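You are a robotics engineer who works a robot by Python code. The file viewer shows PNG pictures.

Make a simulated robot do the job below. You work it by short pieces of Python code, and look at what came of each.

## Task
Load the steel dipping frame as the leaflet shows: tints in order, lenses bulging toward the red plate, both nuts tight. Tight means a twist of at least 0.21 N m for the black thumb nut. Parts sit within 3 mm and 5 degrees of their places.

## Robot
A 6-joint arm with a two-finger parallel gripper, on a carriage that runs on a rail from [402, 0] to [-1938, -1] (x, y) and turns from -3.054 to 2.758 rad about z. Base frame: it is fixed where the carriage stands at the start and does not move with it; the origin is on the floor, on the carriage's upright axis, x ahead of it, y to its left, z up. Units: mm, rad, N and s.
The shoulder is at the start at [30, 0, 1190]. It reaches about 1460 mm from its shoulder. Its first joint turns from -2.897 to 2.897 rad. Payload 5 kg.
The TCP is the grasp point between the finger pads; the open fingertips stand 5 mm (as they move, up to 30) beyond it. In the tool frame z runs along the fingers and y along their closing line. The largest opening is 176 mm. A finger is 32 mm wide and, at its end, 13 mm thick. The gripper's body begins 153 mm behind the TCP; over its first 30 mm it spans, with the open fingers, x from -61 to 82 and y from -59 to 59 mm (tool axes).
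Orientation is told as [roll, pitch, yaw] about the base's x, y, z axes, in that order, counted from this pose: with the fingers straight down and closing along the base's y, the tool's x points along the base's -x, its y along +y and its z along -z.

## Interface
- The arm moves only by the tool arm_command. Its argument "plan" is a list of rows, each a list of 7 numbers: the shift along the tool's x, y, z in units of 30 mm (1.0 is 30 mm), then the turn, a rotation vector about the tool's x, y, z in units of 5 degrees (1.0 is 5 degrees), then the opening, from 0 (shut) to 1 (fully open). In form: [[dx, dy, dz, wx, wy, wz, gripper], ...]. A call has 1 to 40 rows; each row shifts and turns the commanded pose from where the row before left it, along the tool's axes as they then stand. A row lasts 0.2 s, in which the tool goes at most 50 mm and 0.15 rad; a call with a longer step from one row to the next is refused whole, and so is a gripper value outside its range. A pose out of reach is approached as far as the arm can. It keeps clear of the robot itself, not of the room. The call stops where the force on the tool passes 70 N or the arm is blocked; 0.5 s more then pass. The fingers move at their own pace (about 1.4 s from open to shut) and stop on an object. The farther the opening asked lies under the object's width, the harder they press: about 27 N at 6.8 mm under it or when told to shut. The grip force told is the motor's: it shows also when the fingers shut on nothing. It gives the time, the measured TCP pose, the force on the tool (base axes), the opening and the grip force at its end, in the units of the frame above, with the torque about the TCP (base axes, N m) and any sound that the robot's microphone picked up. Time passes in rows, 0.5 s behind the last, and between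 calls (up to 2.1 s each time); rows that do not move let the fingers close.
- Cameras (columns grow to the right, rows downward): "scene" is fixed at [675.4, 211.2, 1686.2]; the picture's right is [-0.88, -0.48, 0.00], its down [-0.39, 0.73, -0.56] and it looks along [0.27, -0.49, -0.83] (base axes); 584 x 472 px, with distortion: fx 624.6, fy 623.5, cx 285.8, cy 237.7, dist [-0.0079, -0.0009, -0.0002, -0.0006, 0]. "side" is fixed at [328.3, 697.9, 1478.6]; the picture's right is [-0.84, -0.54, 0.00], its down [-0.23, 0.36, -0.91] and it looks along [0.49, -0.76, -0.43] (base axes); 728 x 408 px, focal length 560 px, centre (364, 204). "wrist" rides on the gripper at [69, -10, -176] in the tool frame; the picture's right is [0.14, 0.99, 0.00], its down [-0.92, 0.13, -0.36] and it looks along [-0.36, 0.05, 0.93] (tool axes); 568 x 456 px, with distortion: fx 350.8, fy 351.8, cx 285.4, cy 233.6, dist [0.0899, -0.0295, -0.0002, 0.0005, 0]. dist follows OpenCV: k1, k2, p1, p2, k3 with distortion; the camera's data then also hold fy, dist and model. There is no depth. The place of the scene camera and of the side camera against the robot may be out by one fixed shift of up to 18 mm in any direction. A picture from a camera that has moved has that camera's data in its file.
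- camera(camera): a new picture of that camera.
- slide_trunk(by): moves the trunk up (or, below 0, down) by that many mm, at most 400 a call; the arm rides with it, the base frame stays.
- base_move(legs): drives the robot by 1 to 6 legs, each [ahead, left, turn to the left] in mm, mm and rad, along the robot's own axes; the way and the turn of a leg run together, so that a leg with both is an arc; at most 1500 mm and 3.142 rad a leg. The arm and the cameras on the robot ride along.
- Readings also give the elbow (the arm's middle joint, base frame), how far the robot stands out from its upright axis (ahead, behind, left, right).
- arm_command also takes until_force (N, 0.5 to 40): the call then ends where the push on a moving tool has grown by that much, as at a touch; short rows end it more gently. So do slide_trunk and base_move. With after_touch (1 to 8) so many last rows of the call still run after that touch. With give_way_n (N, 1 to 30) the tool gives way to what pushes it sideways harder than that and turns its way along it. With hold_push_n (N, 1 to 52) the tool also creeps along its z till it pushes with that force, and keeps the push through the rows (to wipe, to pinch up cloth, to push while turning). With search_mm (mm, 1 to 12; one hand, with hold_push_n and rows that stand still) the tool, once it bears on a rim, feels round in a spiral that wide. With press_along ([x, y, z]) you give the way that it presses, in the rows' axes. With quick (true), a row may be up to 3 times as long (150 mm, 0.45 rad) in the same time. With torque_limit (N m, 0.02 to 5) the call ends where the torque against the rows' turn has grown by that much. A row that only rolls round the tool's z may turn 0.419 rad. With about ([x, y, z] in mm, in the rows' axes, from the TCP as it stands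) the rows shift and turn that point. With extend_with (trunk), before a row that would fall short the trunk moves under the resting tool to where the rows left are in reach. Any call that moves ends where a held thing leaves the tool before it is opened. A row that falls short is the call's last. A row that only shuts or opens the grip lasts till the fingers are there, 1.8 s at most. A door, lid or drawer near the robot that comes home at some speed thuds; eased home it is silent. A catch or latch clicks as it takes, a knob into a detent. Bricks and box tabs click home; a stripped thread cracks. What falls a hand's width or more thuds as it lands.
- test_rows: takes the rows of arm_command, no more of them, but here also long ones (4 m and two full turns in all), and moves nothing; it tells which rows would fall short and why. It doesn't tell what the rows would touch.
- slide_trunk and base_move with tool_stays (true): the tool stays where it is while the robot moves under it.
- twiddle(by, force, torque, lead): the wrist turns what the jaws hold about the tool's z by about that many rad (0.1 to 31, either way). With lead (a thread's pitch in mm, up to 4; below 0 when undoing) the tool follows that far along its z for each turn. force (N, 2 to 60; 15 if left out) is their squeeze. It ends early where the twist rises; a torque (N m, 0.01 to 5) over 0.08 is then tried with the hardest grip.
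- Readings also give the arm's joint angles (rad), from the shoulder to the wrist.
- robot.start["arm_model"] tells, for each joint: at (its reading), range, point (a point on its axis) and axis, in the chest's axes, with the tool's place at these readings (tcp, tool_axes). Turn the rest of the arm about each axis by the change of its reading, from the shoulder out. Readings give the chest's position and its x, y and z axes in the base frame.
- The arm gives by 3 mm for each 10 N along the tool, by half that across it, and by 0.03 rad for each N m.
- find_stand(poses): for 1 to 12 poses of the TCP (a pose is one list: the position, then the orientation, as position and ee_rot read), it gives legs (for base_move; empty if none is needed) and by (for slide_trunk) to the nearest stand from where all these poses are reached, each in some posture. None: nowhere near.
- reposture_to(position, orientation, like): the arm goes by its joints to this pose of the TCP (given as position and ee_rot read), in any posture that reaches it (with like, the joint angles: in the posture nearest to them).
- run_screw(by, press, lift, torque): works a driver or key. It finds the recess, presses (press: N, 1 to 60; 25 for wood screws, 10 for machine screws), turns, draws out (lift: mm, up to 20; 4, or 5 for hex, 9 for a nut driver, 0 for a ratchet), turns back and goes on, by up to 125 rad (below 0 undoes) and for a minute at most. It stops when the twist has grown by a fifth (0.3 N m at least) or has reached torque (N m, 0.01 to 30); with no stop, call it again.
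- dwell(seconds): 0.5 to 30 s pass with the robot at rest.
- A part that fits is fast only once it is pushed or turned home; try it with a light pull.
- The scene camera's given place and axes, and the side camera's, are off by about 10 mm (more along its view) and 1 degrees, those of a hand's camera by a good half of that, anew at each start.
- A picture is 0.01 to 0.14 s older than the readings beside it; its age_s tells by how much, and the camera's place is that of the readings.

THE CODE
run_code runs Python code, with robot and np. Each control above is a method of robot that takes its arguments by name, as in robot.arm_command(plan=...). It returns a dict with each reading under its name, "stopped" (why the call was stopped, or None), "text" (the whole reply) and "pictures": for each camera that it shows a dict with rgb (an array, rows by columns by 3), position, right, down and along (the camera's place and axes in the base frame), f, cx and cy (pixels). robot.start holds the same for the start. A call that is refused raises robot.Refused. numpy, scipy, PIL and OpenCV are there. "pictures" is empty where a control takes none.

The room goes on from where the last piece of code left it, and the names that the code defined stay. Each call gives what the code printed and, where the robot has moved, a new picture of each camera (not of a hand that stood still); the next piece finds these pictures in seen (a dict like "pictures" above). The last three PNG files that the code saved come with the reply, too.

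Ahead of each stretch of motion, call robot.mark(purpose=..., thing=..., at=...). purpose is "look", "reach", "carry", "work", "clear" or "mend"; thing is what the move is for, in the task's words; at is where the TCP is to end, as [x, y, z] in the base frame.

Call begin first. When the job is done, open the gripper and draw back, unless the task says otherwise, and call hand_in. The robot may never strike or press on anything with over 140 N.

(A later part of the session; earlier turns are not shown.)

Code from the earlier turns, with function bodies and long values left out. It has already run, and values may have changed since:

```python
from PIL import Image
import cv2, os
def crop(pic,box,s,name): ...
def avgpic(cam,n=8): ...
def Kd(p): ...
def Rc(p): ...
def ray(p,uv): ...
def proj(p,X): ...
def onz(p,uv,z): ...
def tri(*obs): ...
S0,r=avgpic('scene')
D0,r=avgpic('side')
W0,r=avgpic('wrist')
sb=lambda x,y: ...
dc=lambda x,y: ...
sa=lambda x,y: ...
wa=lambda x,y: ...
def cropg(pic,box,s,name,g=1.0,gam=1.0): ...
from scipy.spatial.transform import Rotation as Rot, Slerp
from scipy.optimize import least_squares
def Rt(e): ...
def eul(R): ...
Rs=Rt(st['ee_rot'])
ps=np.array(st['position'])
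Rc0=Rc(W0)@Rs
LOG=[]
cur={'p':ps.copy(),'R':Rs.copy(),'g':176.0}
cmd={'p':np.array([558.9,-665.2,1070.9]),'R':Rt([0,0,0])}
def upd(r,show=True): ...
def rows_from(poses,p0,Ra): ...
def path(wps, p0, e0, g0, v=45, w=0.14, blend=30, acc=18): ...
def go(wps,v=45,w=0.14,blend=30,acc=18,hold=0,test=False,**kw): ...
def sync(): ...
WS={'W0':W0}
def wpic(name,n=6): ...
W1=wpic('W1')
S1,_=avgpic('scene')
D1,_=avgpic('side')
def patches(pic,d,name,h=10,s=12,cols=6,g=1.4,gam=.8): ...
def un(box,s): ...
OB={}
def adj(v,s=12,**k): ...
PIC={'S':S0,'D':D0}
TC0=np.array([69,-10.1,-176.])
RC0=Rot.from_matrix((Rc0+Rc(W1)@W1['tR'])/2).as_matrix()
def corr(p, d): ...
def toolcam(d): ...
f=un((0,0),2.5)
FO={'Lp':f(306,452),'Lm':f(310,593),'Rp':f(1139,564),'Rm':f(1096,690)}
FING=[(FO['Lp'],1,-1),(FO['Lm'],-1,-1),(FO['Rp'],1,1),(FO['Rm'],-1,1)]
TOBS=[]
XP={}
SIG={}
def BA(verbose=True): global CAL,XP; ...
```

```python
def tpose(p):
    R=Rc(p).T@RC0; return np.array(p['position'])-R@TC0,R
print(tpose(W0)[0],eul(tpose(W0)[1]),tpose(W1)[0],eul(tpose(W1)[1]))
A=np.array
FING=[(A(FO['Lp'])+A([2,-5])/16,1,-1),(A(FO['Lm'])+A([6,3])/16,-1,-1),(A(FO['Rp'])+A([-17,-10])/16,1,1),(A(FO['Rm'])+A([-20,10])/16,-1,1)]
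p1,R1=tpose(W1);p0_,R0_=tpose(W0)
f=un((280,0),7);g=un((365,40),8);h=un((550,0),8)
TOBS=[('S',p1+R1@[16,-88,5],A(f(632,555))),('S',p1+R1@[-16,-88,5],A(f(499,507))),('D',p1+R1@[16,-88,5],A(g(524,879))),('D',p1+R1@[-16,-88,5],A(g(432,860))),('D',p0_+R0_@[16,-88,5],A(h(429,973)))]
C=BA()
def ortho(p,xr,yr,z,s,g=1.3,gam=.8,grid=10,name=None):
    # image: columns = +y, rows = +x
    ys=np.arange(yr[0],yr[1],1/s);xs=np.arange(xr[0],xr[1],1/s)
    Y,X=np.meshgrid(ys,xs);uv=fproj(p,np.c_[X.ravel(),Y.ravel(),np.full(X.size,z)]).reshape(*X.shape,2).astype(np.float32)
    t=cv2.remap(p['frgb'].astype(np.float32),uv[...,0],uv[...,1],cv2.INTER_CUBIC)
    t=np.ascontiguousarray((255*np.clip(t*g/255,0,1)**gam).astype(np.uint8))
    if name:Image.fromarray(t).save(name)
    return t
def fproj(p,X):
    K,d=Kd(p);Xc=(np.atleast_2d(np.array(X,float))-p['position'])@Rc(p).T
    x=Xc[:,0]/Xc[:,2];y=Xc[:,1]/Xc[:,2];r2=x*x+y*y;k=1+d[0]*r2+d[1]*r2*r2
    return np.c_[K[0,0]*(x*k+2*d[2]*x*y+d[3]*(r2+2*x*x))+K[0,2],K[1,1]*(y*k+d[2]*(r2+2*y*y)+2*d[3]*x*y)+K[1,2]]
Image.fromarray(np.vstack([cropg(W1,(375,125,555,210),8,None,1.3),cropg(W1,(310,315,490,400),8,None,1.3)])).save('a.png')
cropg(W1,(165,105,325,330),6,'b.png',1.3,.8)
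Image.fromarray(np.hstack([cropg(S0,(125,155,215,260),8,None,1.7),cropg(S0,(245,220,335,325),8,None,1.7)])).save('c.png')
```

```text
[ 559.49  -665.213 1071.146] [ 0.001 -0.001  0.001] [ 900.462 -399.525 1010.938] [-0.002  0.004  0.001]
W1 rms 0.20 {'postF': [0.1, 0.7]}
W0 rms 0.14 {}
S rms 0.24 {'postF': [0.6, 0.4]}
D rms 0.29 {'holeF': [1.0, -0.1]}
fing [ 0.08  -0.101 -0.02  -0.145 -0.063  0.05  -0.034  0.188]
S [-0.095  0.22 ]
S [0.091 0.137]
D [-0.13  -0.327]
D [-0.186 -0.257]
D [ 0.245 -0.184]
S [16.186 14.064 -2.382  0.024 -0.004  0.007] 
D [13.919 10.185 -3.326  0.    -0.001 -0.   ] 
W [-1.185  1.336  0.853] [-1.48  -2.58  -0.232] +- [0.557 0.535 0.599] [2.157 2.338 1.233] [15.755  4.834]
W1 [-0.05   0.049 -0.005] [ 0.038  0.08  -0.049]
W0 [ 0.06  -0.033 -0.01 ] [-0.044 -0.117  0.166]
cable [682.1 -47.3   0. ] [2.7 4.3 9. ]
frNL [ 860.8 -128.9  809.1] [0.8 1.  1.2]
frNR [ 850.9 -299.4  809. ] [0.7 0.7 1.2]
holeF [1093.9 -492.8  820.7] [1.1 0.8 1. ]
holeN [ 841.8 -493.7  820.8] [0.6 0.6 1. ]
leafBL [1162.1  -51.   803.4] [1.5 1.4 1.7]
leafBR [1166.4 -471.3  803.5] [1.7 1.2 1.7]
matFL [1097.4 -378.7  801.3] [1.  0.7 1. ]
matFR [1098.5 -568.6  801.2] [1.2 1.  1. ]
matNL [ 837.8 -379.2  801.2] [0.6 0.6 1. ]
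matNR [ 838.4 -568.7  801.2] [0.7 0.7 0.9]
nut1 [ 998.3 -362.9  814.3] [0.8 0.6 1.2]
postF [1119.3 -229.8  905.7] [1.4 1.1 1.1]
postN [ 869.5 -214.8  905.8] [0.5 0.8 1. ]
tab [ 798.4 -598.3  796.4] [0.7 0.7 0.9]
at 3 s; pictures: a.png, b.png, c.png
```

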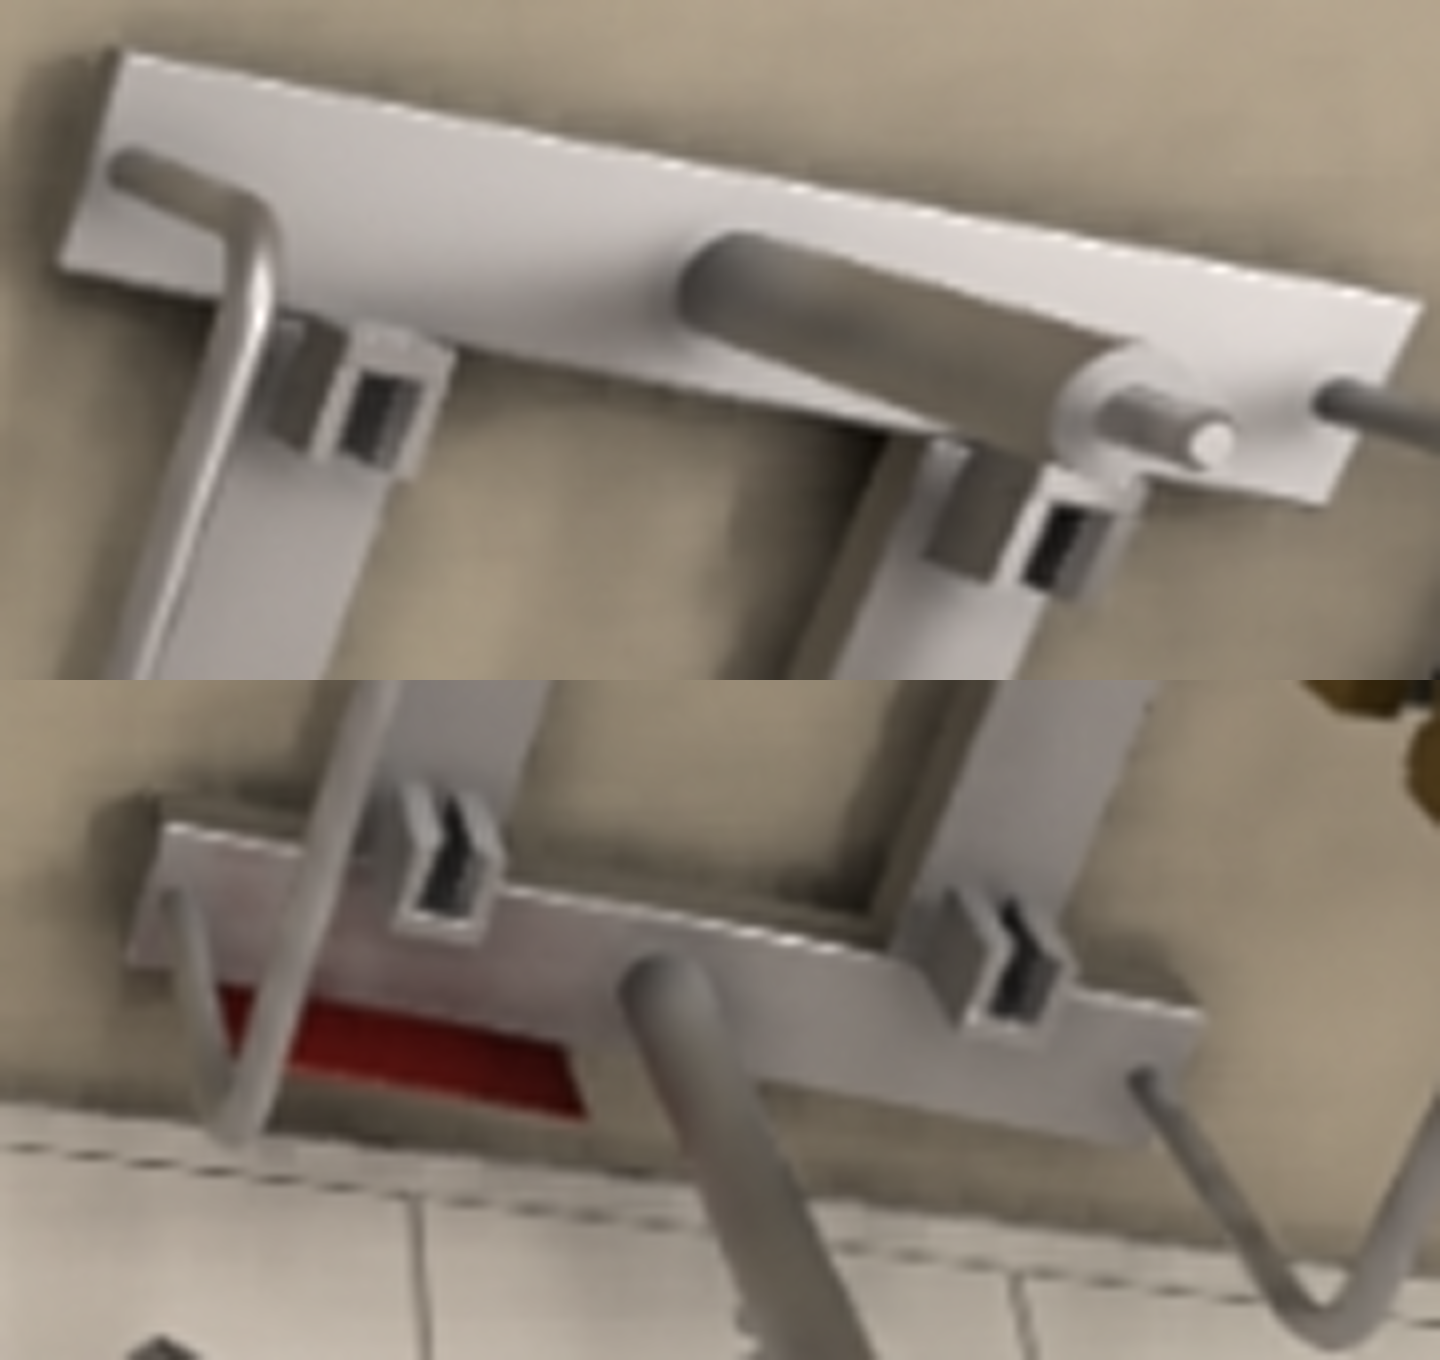

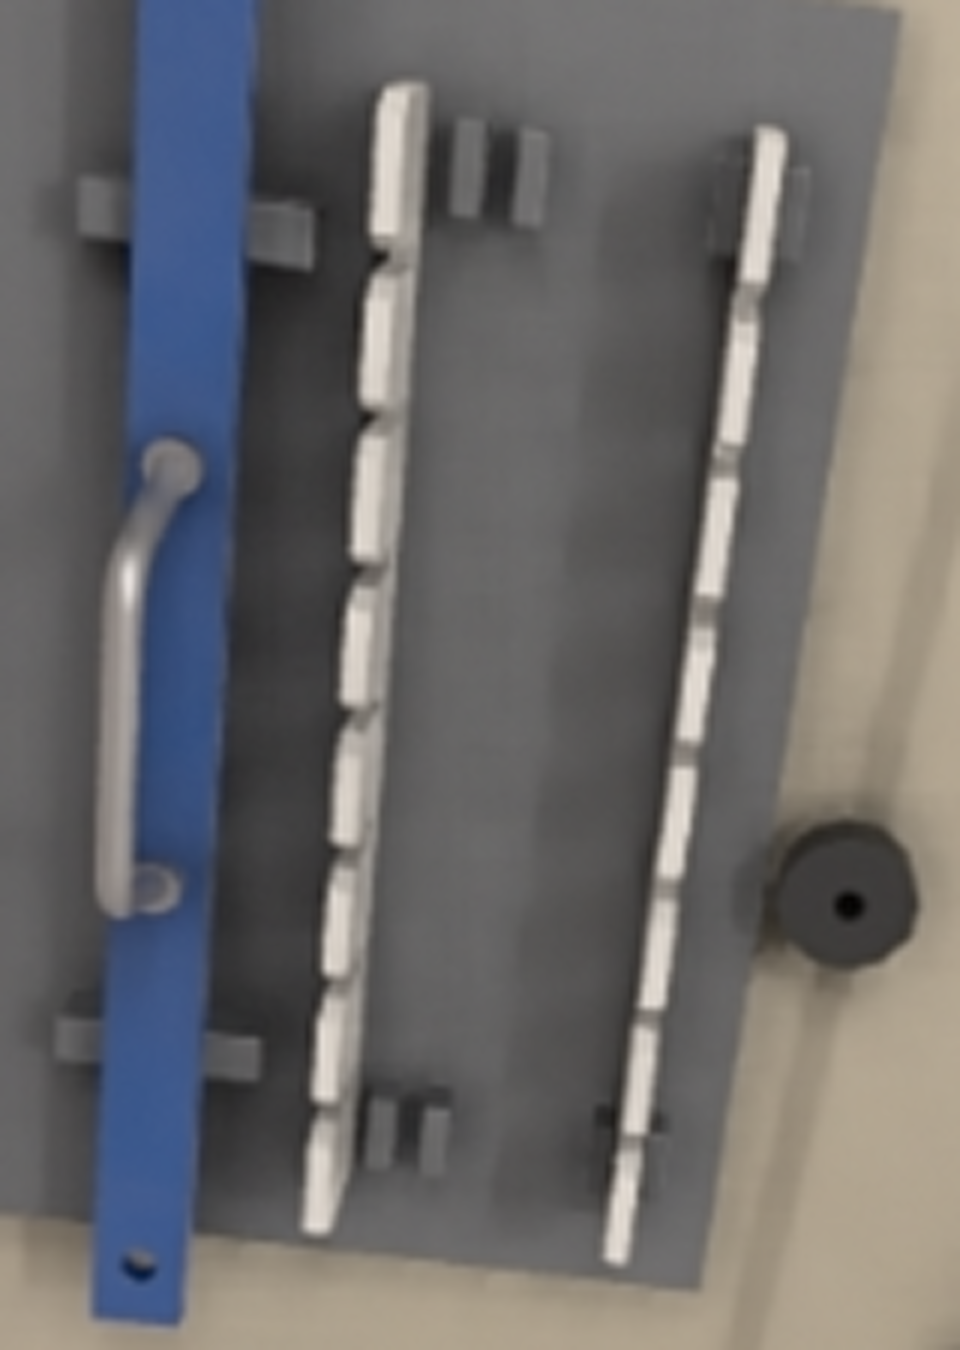

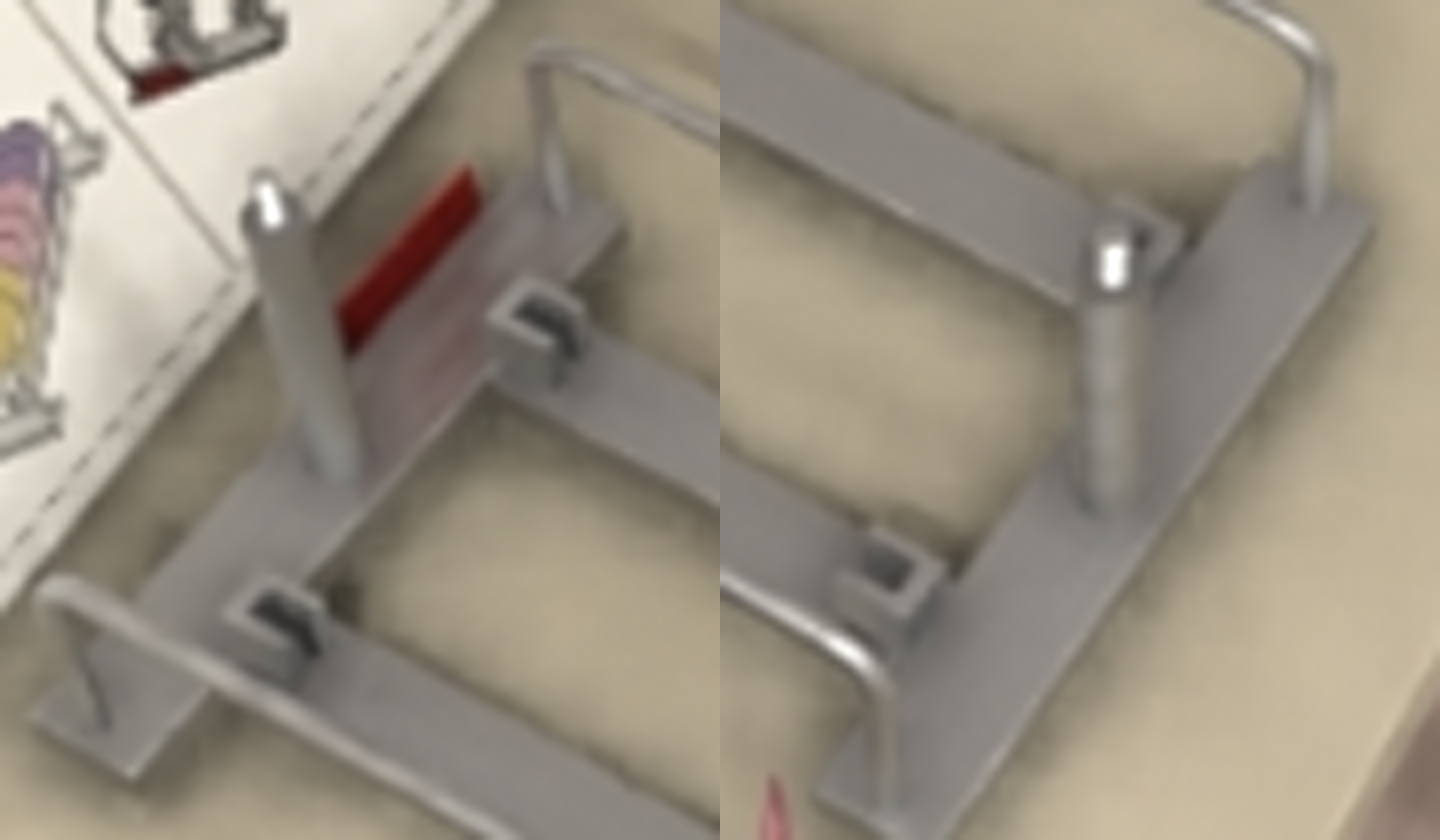

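```python
fs=un((220,90),7);fw=un((165,105),6);fd=un((215,185),5.5)
s1=[(190,412),(283,452),(376,492),(472,533),(567,574),(663,615),(762,657),(866,700)][::-1]
w1=[(763,212),(738,383),(716,537),(695,686),(675,825),(656,957),(638,1083),(621,1207)]
for a,b in zip(s1,w1): print('c1',*tri((C['S'],fs(*a)),(C['W1'],fw(*b))))
s2=[(297,259),(392,298),(484,335),(577,372),(671,410),(766,448),(861,486),(962,526)][::-1]
w2=[(389,172),(377,341),(367,496),(356,648),(347,789),(337,922),(327,1048),(318,1178)]
for a,b in zip(s2,w2): print('c2',*tri((C['S'],fs(*a)),(C['W1'],fw(*b))))
fa=un((375,125),8);fb=un((310,315-85),8);ga=un((125,155),8);gb=un((245-90,220),8)
FC=(XP['postN']+XP['postF'])/2;d=XP['postF']-XP['postN'];FA=np.arctan2(d[1],d[0]);print(FC,FA)
def Rz(a): return Rot.from_euler('z',a).as_matrix()
def toF(X): return (np.array(X)-[FC[0],FC[1],0])@Rz(FA)
def frF(X): return np.array(X)@Rz(FA).T+[FC[0],FC[1],0]
for n,a,b in [('FR back r',ga(535,277),fb(398,930)),('FR back l',ga(488,320),fb(478,941)),('FL back r',ga(268,575),fb(962,1028)),('FL back l',ga(224,615),fb(1040,1040)),('NL back r',gb(945,567),fa(1050,465)),('NL back l',gb(900,620),fa(1148,482)),('NL front r',gb(878,527),fa(995,583)),('NR back r',gb(1186,235),fa(357,322)),('shoulderN',gb(1112,283),fa(1123,410)),('plateFLin',ga(133,774),fb(1205,1012)),('plateFLout',ga(28,712),fb(1145,1147)),('plateFRin',ga(626,217),fb(166,822)),('plateNRin',gb(1268,155),fa(57,267)),('plateNLin',gb(817,792),fa(1325,505))]:
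    X,e=tri((C['S'],a),(C['W1'],b));print(n,X,toF(X),e)
```

```text
c1 [ 870.631 -398.892  835.937] [0.58, 0.58]
c1 [ 898.544 -398.99   835.18 ] [0.79, 0.79]
c1 [ 925.398 -399.018  834.878] [1.11, 1.11]
c1 [ 952.326 -399.052  834.736] [0.88, 0.88]
c1 [ 979.086 -399.135  834.658] [0.92, 0.92]
c1 [1006.246 -399.223  834.259] [1.24, 1.24]
c1 [1033.09  -399.292  834.075] [1.35, 1.35]
c1 [1060.304 -399.212  834.204] [1.3, 1.3]
c2 [ 872.987 -458.761  836.899] [0.62, 0.62]
c2 [ 900.303 -458.753  836.184] [1.11, 1.11]
c2 [ 926.636 -458.582  835.734] [1.26, 1.26]
c2 [ 953.754 -458.592  835.103] [1.05, 1.05]
c2 [ 980.476 -458.261  834.993] [1.17, 1.17]
c2 [1007.389 -458.267  834.197] [1.33, 1.33]
c2 [1034.36  -458.368  833.345] [1.59, 1.59]
c2 [1062.513 -457.978  833.554] [1.59, 1.59]
[ 994.379 -222.271  905.729] -0.059855484766179086
FR back r [1101.943 -280.607  827.818] [110.861 -51.797 827.818] [0.9, 0.9]
FR back l [1104.815 -267.171  825.388] [112.925 -38.213 825.388] [0.15, 0.15]
FL back r [1108.387 -190.651  825.621] [111.913  38.383 825.621] [0.49, 0.49]
FL back l [1109.939 -178.04   825.199] [112.707  51.065 825.199] [0.3, 0.3]
NL back r [ 884.702 -177.308  825.6  ] [-112.17    38.322  825.6  ] [0.14, 0.14]
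NL back l [ 886.213 -163.691  824.352] [-111.476   52.005  824.352] [0.62, 0.62]
NL front r [ 900.285 -178.598  825.857] [-96.537  37.966 825.857] [0.13, 0.13]
NR back r [ 878.693 -267.04   824.838] [-112.801  -51.609  824.838] [0.41, 0.41]
shoulderN [ 869.148 -214.159  890.533] [-125.492    0.606  890.533] [0.12, 0.12]
plateFLin [1112.019 -144.237  809.72 ] [112.761  84.931 809.72 ] [0.17, 0.17]
plateFLout [1139.446 -145.951  809.958] [140.242  84.861 809.958] [0.3, 0.3]
plateFRin [1102.301 -314.529  809.154] [113.248 -85.636 809.154] [0.01, 0.01]
plateNRin [ 877.891 -301.483  808.902] [-111.54   -86.039  808.902] [0.41, 0.41]
plateNLin [ 887.245 -130.488  809.317] [-112.432   85.21   809.317] [0.59, 0.59]
at 3 s; pictures: none, as the robot has not moved
```

```python
robot.mark(purpose='reach',thing='first white comb',at=[966,-399,846])
go([([965.7,-399.1,900],[0,0,0],24)],v=25,hold=1)
W2=wpic('W2');S2,_=avgpic('scene');D2,_=avgpic('side')
print(tpose(W2)[0],eul(tpose(W2)[1]))
cropg(W2,(0,0,568,456),2.5,'a.png',1.3,.8);
def wc(p): return corr(p,CAL[12:18])
def pred(p,ks=None,m=6):
    d={k:fproj(wc(p),X)[0] for k,X in XP.items() if ks is None or k in ks}
    return {k:tuple(u) for k,u in d.items() if m<u[0]<568-m and m<u[1]<456-m}
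OB['W2']=pred(W2);patches(W2,OB['W2'],'b.png')
cropg(D2,(330,100,450,250),8,'c.png',1.4,.8);
```

```text
t 5.2 p [965.2, -398.5, 900.2] e [0.002, 0.001, -0.001] F [1.0, -0.2, -0.6] M [-0.04, -0.01, -0.02] op 24.3 gf 0.1 stop None
  | joints allow a turn about the tool's z of: [3.316, -2.618]
  rows 8 err [-0.5  0.6  0.2] [ 0.002  0.001 -0.001] q [0.403, 1.091, 0.0, 1.051, 0.002, 0.998, -0.405]
[ 966.181 -397.576  899.996] [ 0.003 -0.001 -0.002]
at 5 s; pictures: scene, wrist, side, a.png, b.png, c.png
```

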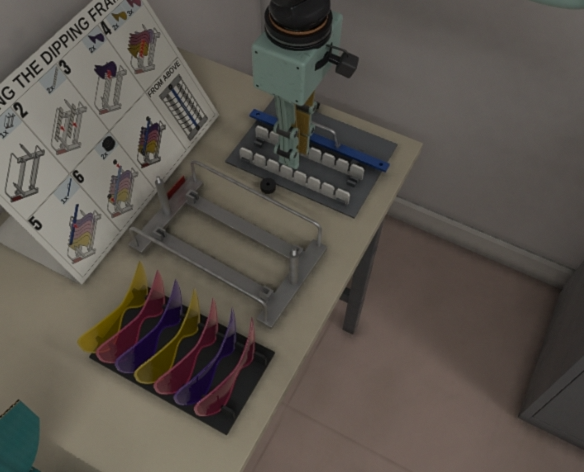

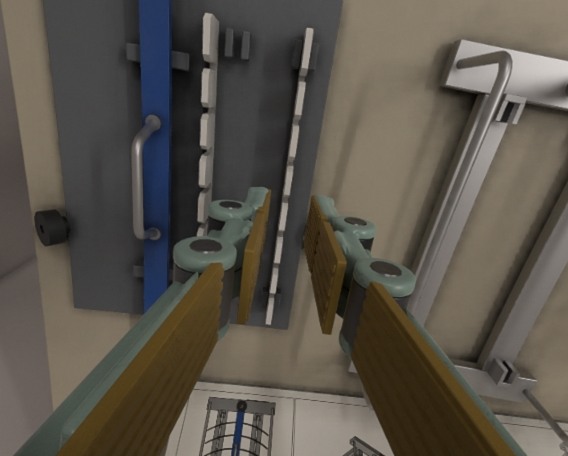

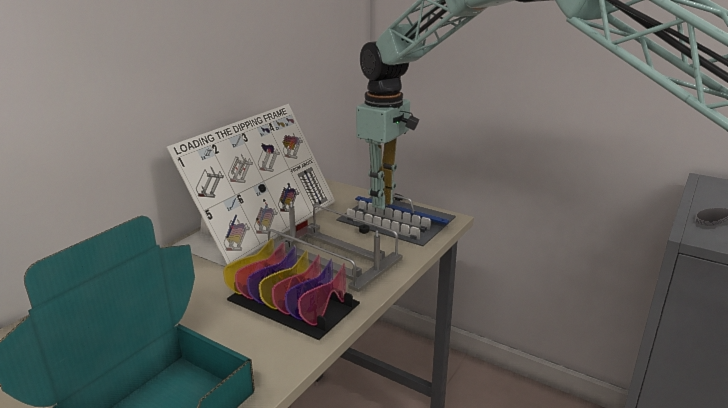

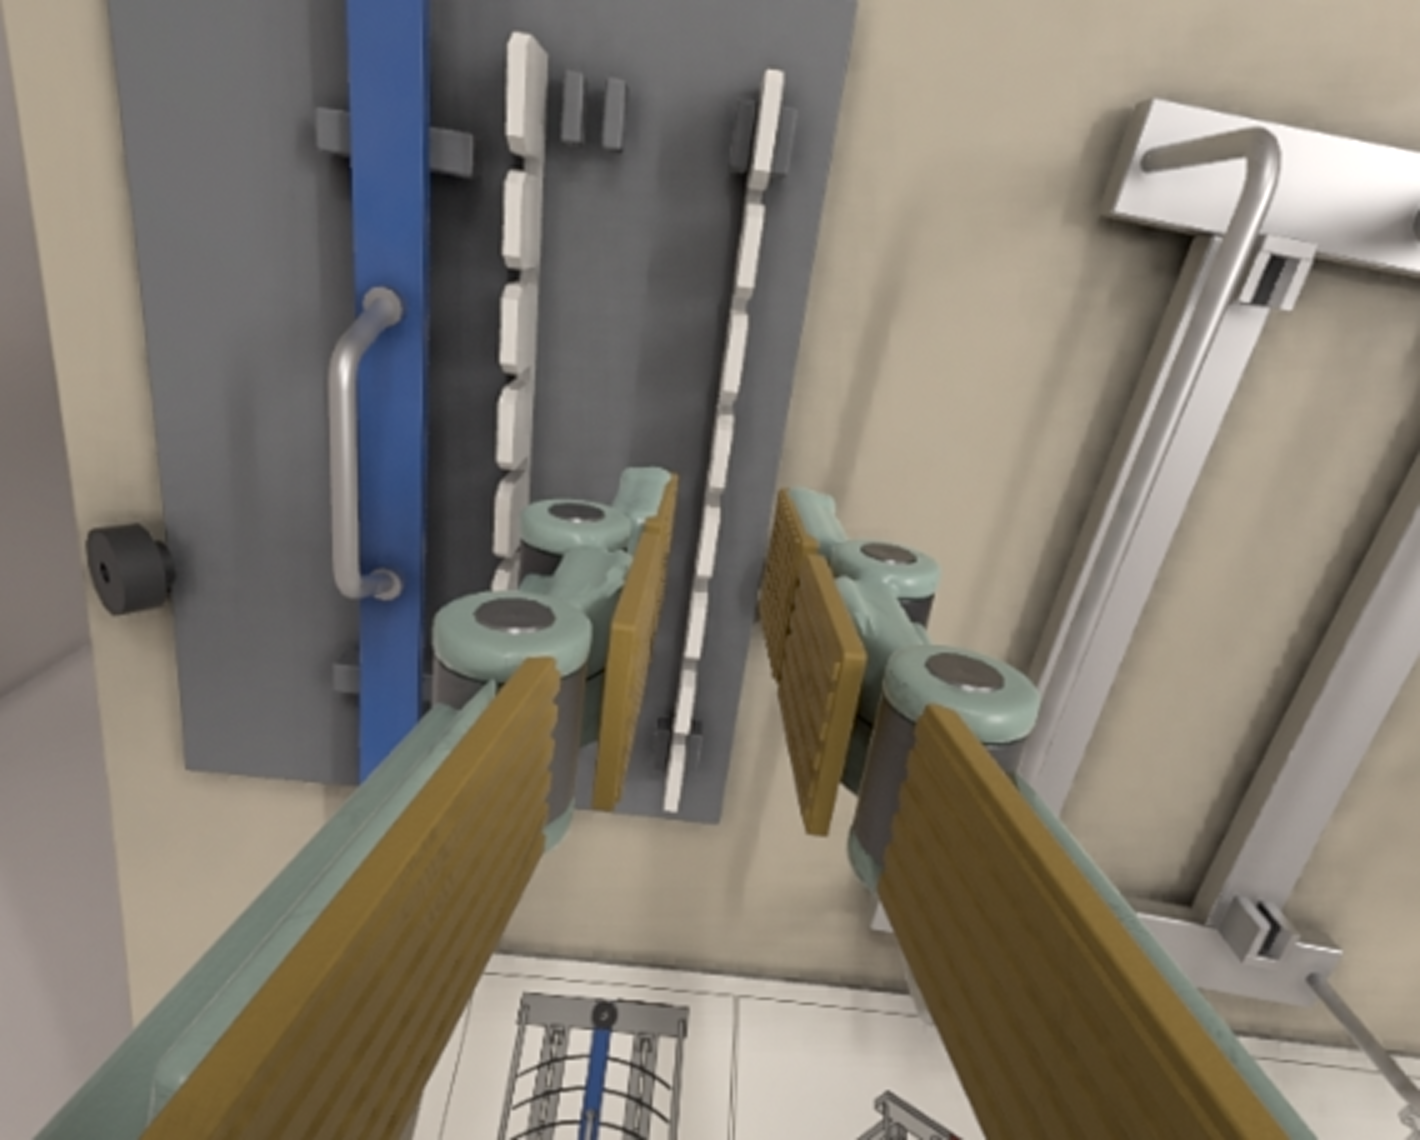

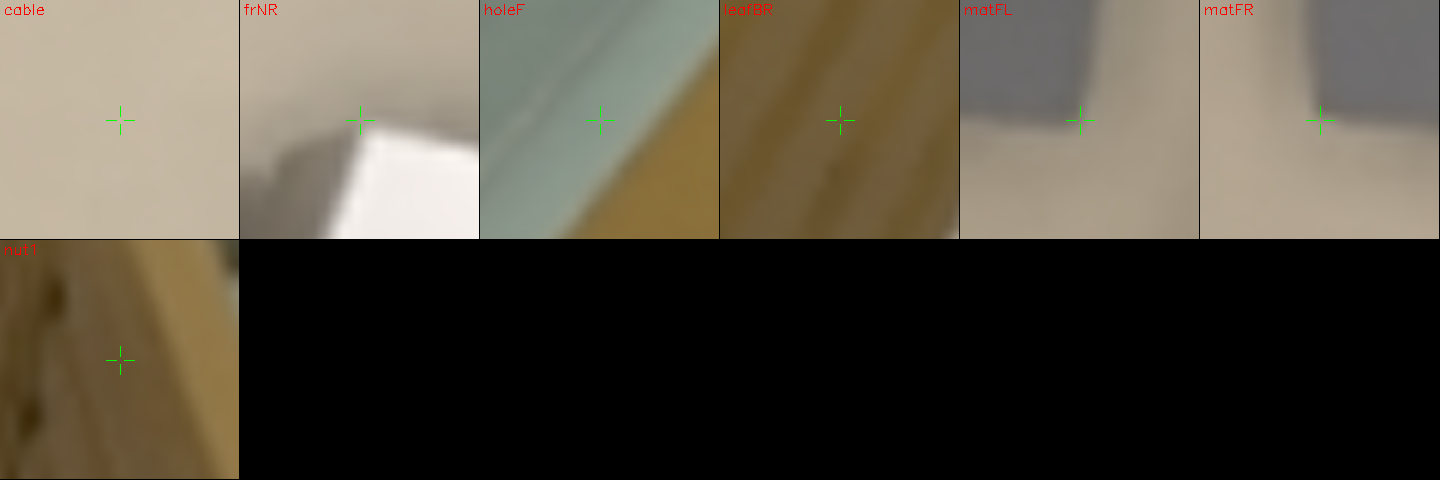

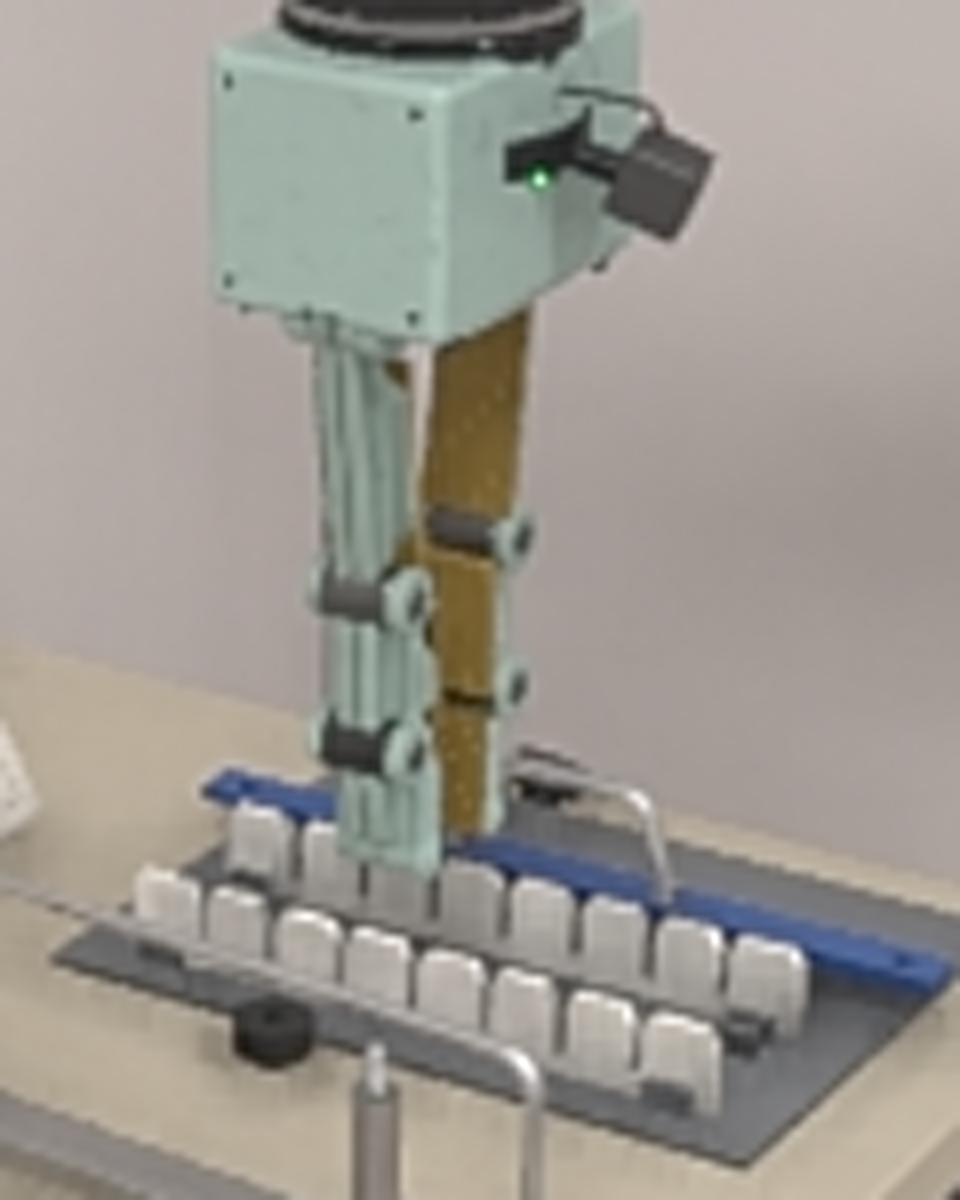

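```python
def onplane(p,uv,n,d):
    o,v=ray(p,uv);n=np.array(n,float);return o+v*(d-n@o)/(n@v)
TCM=toolcam(CAL[12:18]);f=un((0,0),2.5)
for k,u in dict(Ltip=(678,475),Rtip=(780,490),Lout=(626,470),Rout=(833,498),Lpad=(660,522),Rpad=(802,543)).items(): print(k,onplane(TCM,f(*u),[1,0,0],15.75))
for k,u in dict(kn1o=(521,520),kn1c=(576,512),kn1r=(938,575),kn1rc=(888,554),kn2o=(433,630),kn2c=(514,615),kn2r=(1038,698),kn2rc=(965,672)).items(): print(k,onplane(TCM,f(*u),[1,0,0],20 if k[-1]=='c' else 18))
for k in('cable','holeF','leafBR','nut1'):OB['W2'].pop(k)
adj('W2',frNR=(5,5),matFL=(0,10),matFR=(-2,2))
def overlay(p,box,s,lines=(),pts=(),name=None,g=1.3,gam=.8):
    t=np.ascontiguousarray(cropg(p,box,s,None,g,gam))
    T=lambda X:np.round(((fproj(p,X)-box[:2]+.5)*s-.5)*16).astype(np.int32)
    for L in lines:
        col=(0,255,0)
        if isinstance(L,tuple):L,col=L
        L=np.array(L,float);Q=np.vstack([np.linspace(a,b,8) for a,b in zip(L[:-1],L[1:])])
        cv2.polylines(t,[T(Q)],False,col,1,cv2.LINE_AA,4)
    for X in pts: cv2.circle(t,tuple(int(a) for a in T(X)[0]),40,(255,0,0),-1,cv2.LINE_AA,4)
    if name:Image.fromarray(t).save(name)
    return t
Image.fromarray(np.hstack([cropg(W2,(185,0,330,200),7,None,1.3,.8)])).save('a.png')
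Image.fromarray(np.hstack([cropg(W2,(475,80,540,140),11,None,1.3),cropg(W2,(478,345,543,405),11,None,1.5)])).save('b.png')
cropg(D2,(340,190,455,250),12,'c.png',1.3);
```

```text
Ltip [ 15.75  -12.228  28.108]
Rtip [15.75  12.227 27.039]
Lout [ 15.75  -24.419  26.077]
Rout [15.75  24.889 26.194]
Lpad [ 15.75  -14.349 -10.647]
Rpad [ 15.75   13.783 -12.014]
kn1o [ 18.    -38.14  -27.557]
kn1c [ 20.    -29.064 -25.022]
kn1r [ 18.     36.578 -27.502]
kn1rc [ 20.     27.485 -25.328]
kn2o [ 18.    -39.365 -74.971]
kn2c [ 20.    -30.158 -71.941]
kn2r [ 18.     38.77  -72.589]
kn2rc [ 20.     28.86  -71.837]
at 5 s; pictures: a.png, b.png, c.png
```

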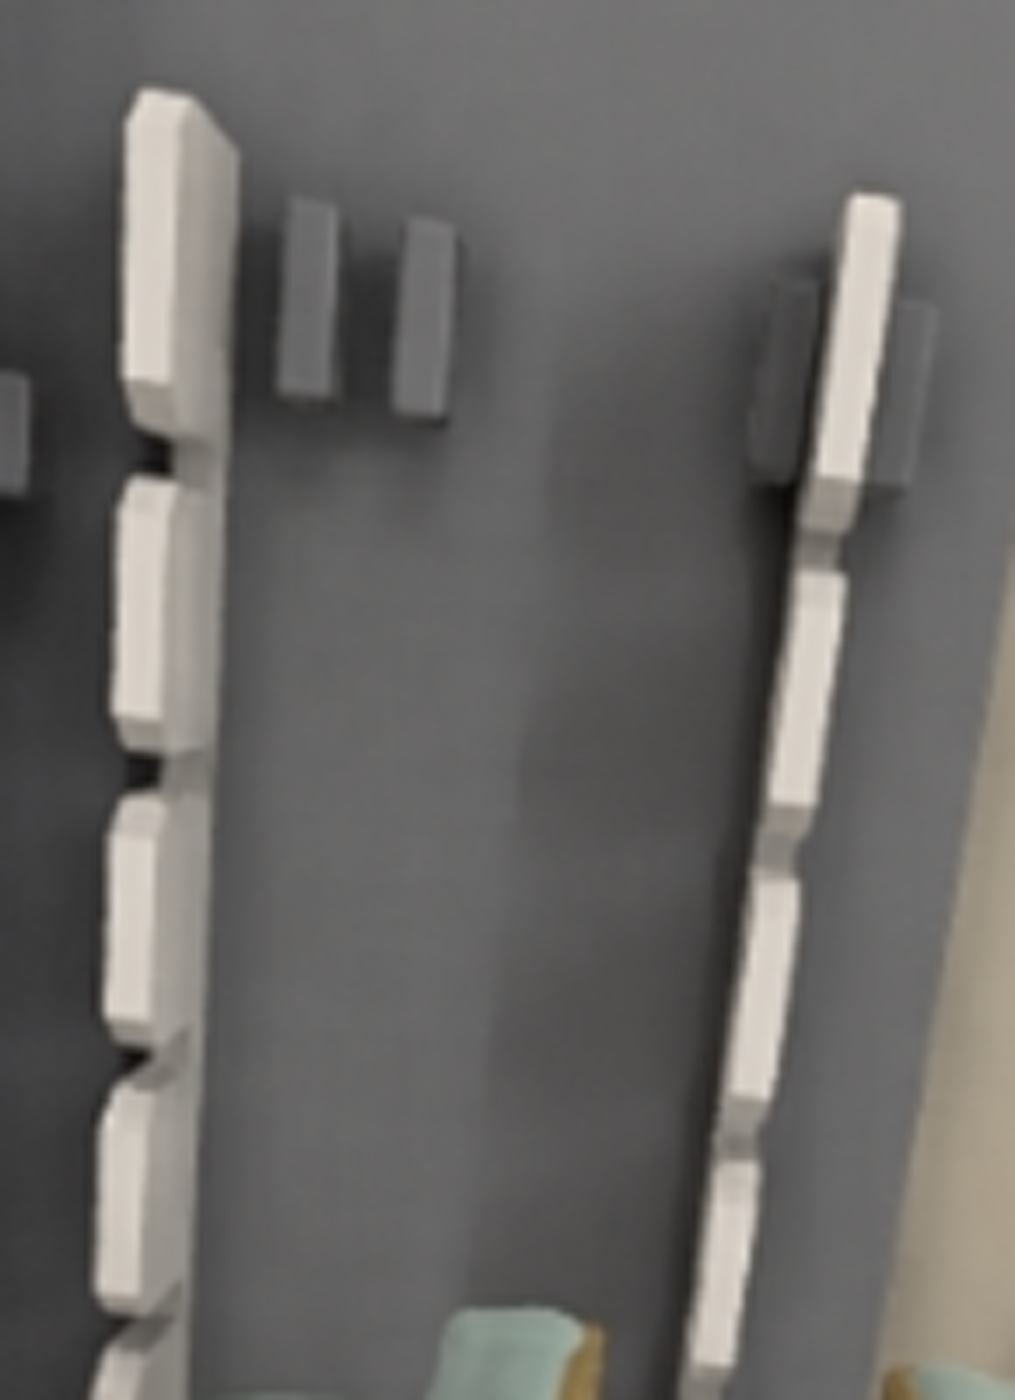

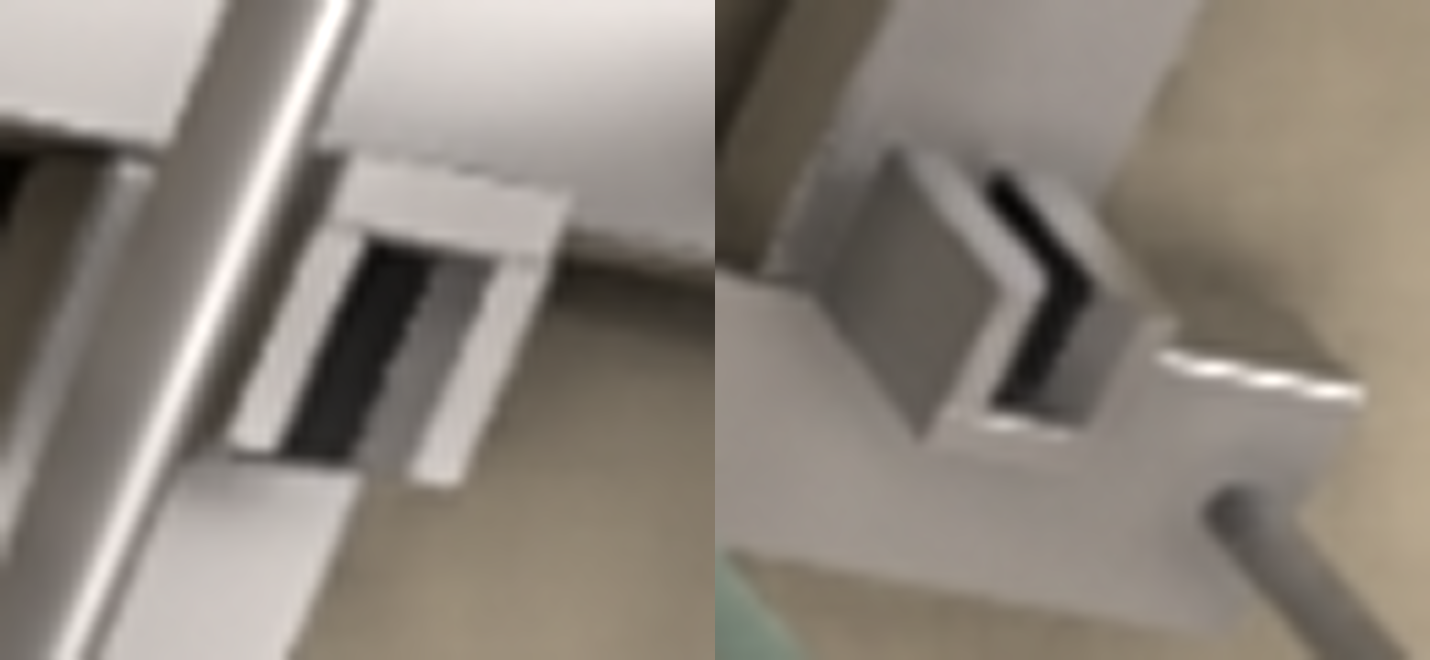

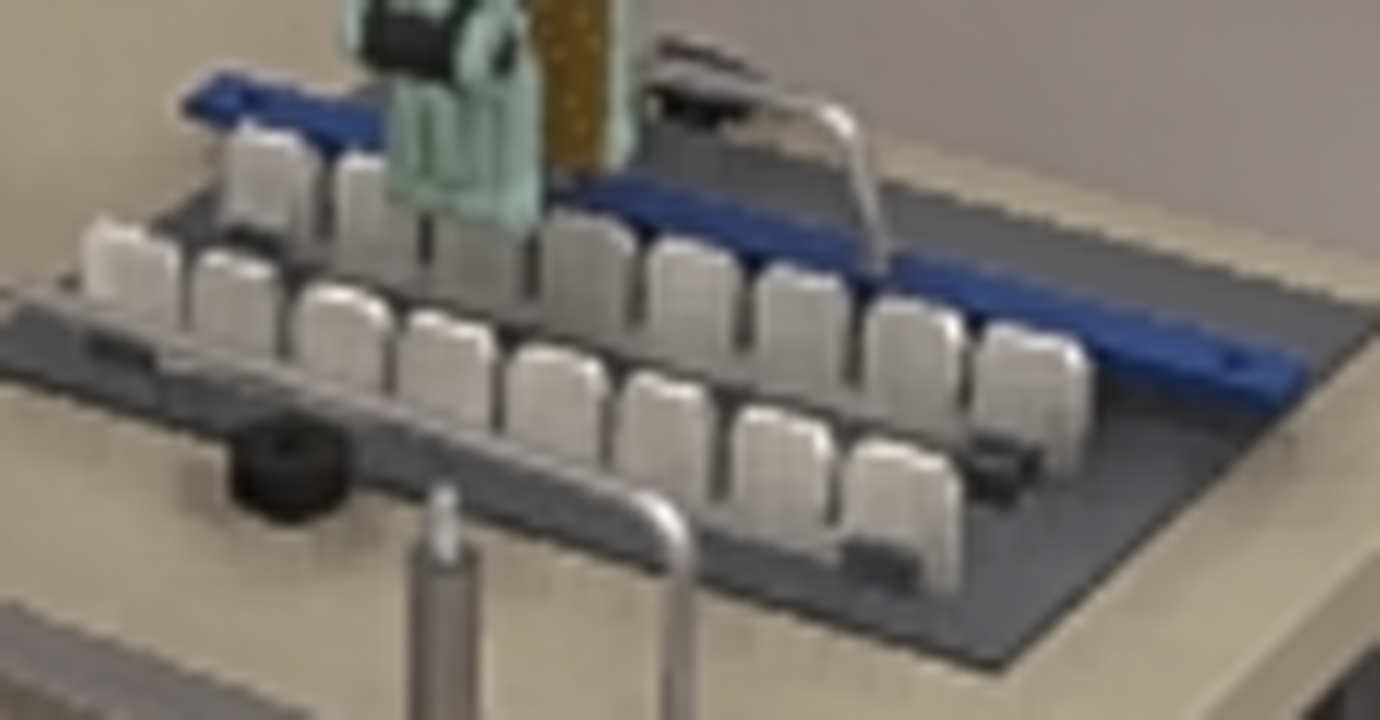

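```python
f1=un((475,80),11);f2=un((478-65,345),11);f=un((0,0),2.5);f7=un((185,0),7)
OB['W2'].update(pNRbr=f1(350,153),pNRbl=f1(574,193),pNRfr=f1(226,445),pNRfl=f1(458,490),pFLbr=f2(921,443),pFLfl=f2(1177,320),plFLin=f2(1366,390),plNRin=f(1111,212),c1N=f7(876,194),c1F=f(671,811),hN=f(383,306),hF=f(386,584),bl1=f7(306,298),bl2=f7(425,315),lfN=f(604,1014))
OB['W1'].update(pNRbr=fa(357,322),pNRbl=fa(458,346),pNRfr=fa(308,457),pNRfl=fa(412,480),pFLbr=fb(962,1028),pFLfl=fb(1075,965),plFLin=fb(1205,1012),plNRin=fa(57,267),plFRin=fb(166,822),plNLin=fa(1325,505),c1N=fw(771,126),c1F=fw(615,1264),hN=fw(173,467),hF=fw(156,888),bl1=fw(467,168),bl2=fw(530,177),lfN=f(621,939),shN=fa(1123,410))
OB['S'].update(plFLin=ga(133,774),plFRin=ga(626,217),plNRin=gb(1268,155),plNLin=gb(817,792),shN=gb(1112,283))
Image.fromarray(np.vstack([patches(W2,OB['W2'],None),patches(W1,{k:OB['W1'][k] for k in OB['W2']},None)])).save('a.png')
```

```text
at 5 s; pictures: a.png
```

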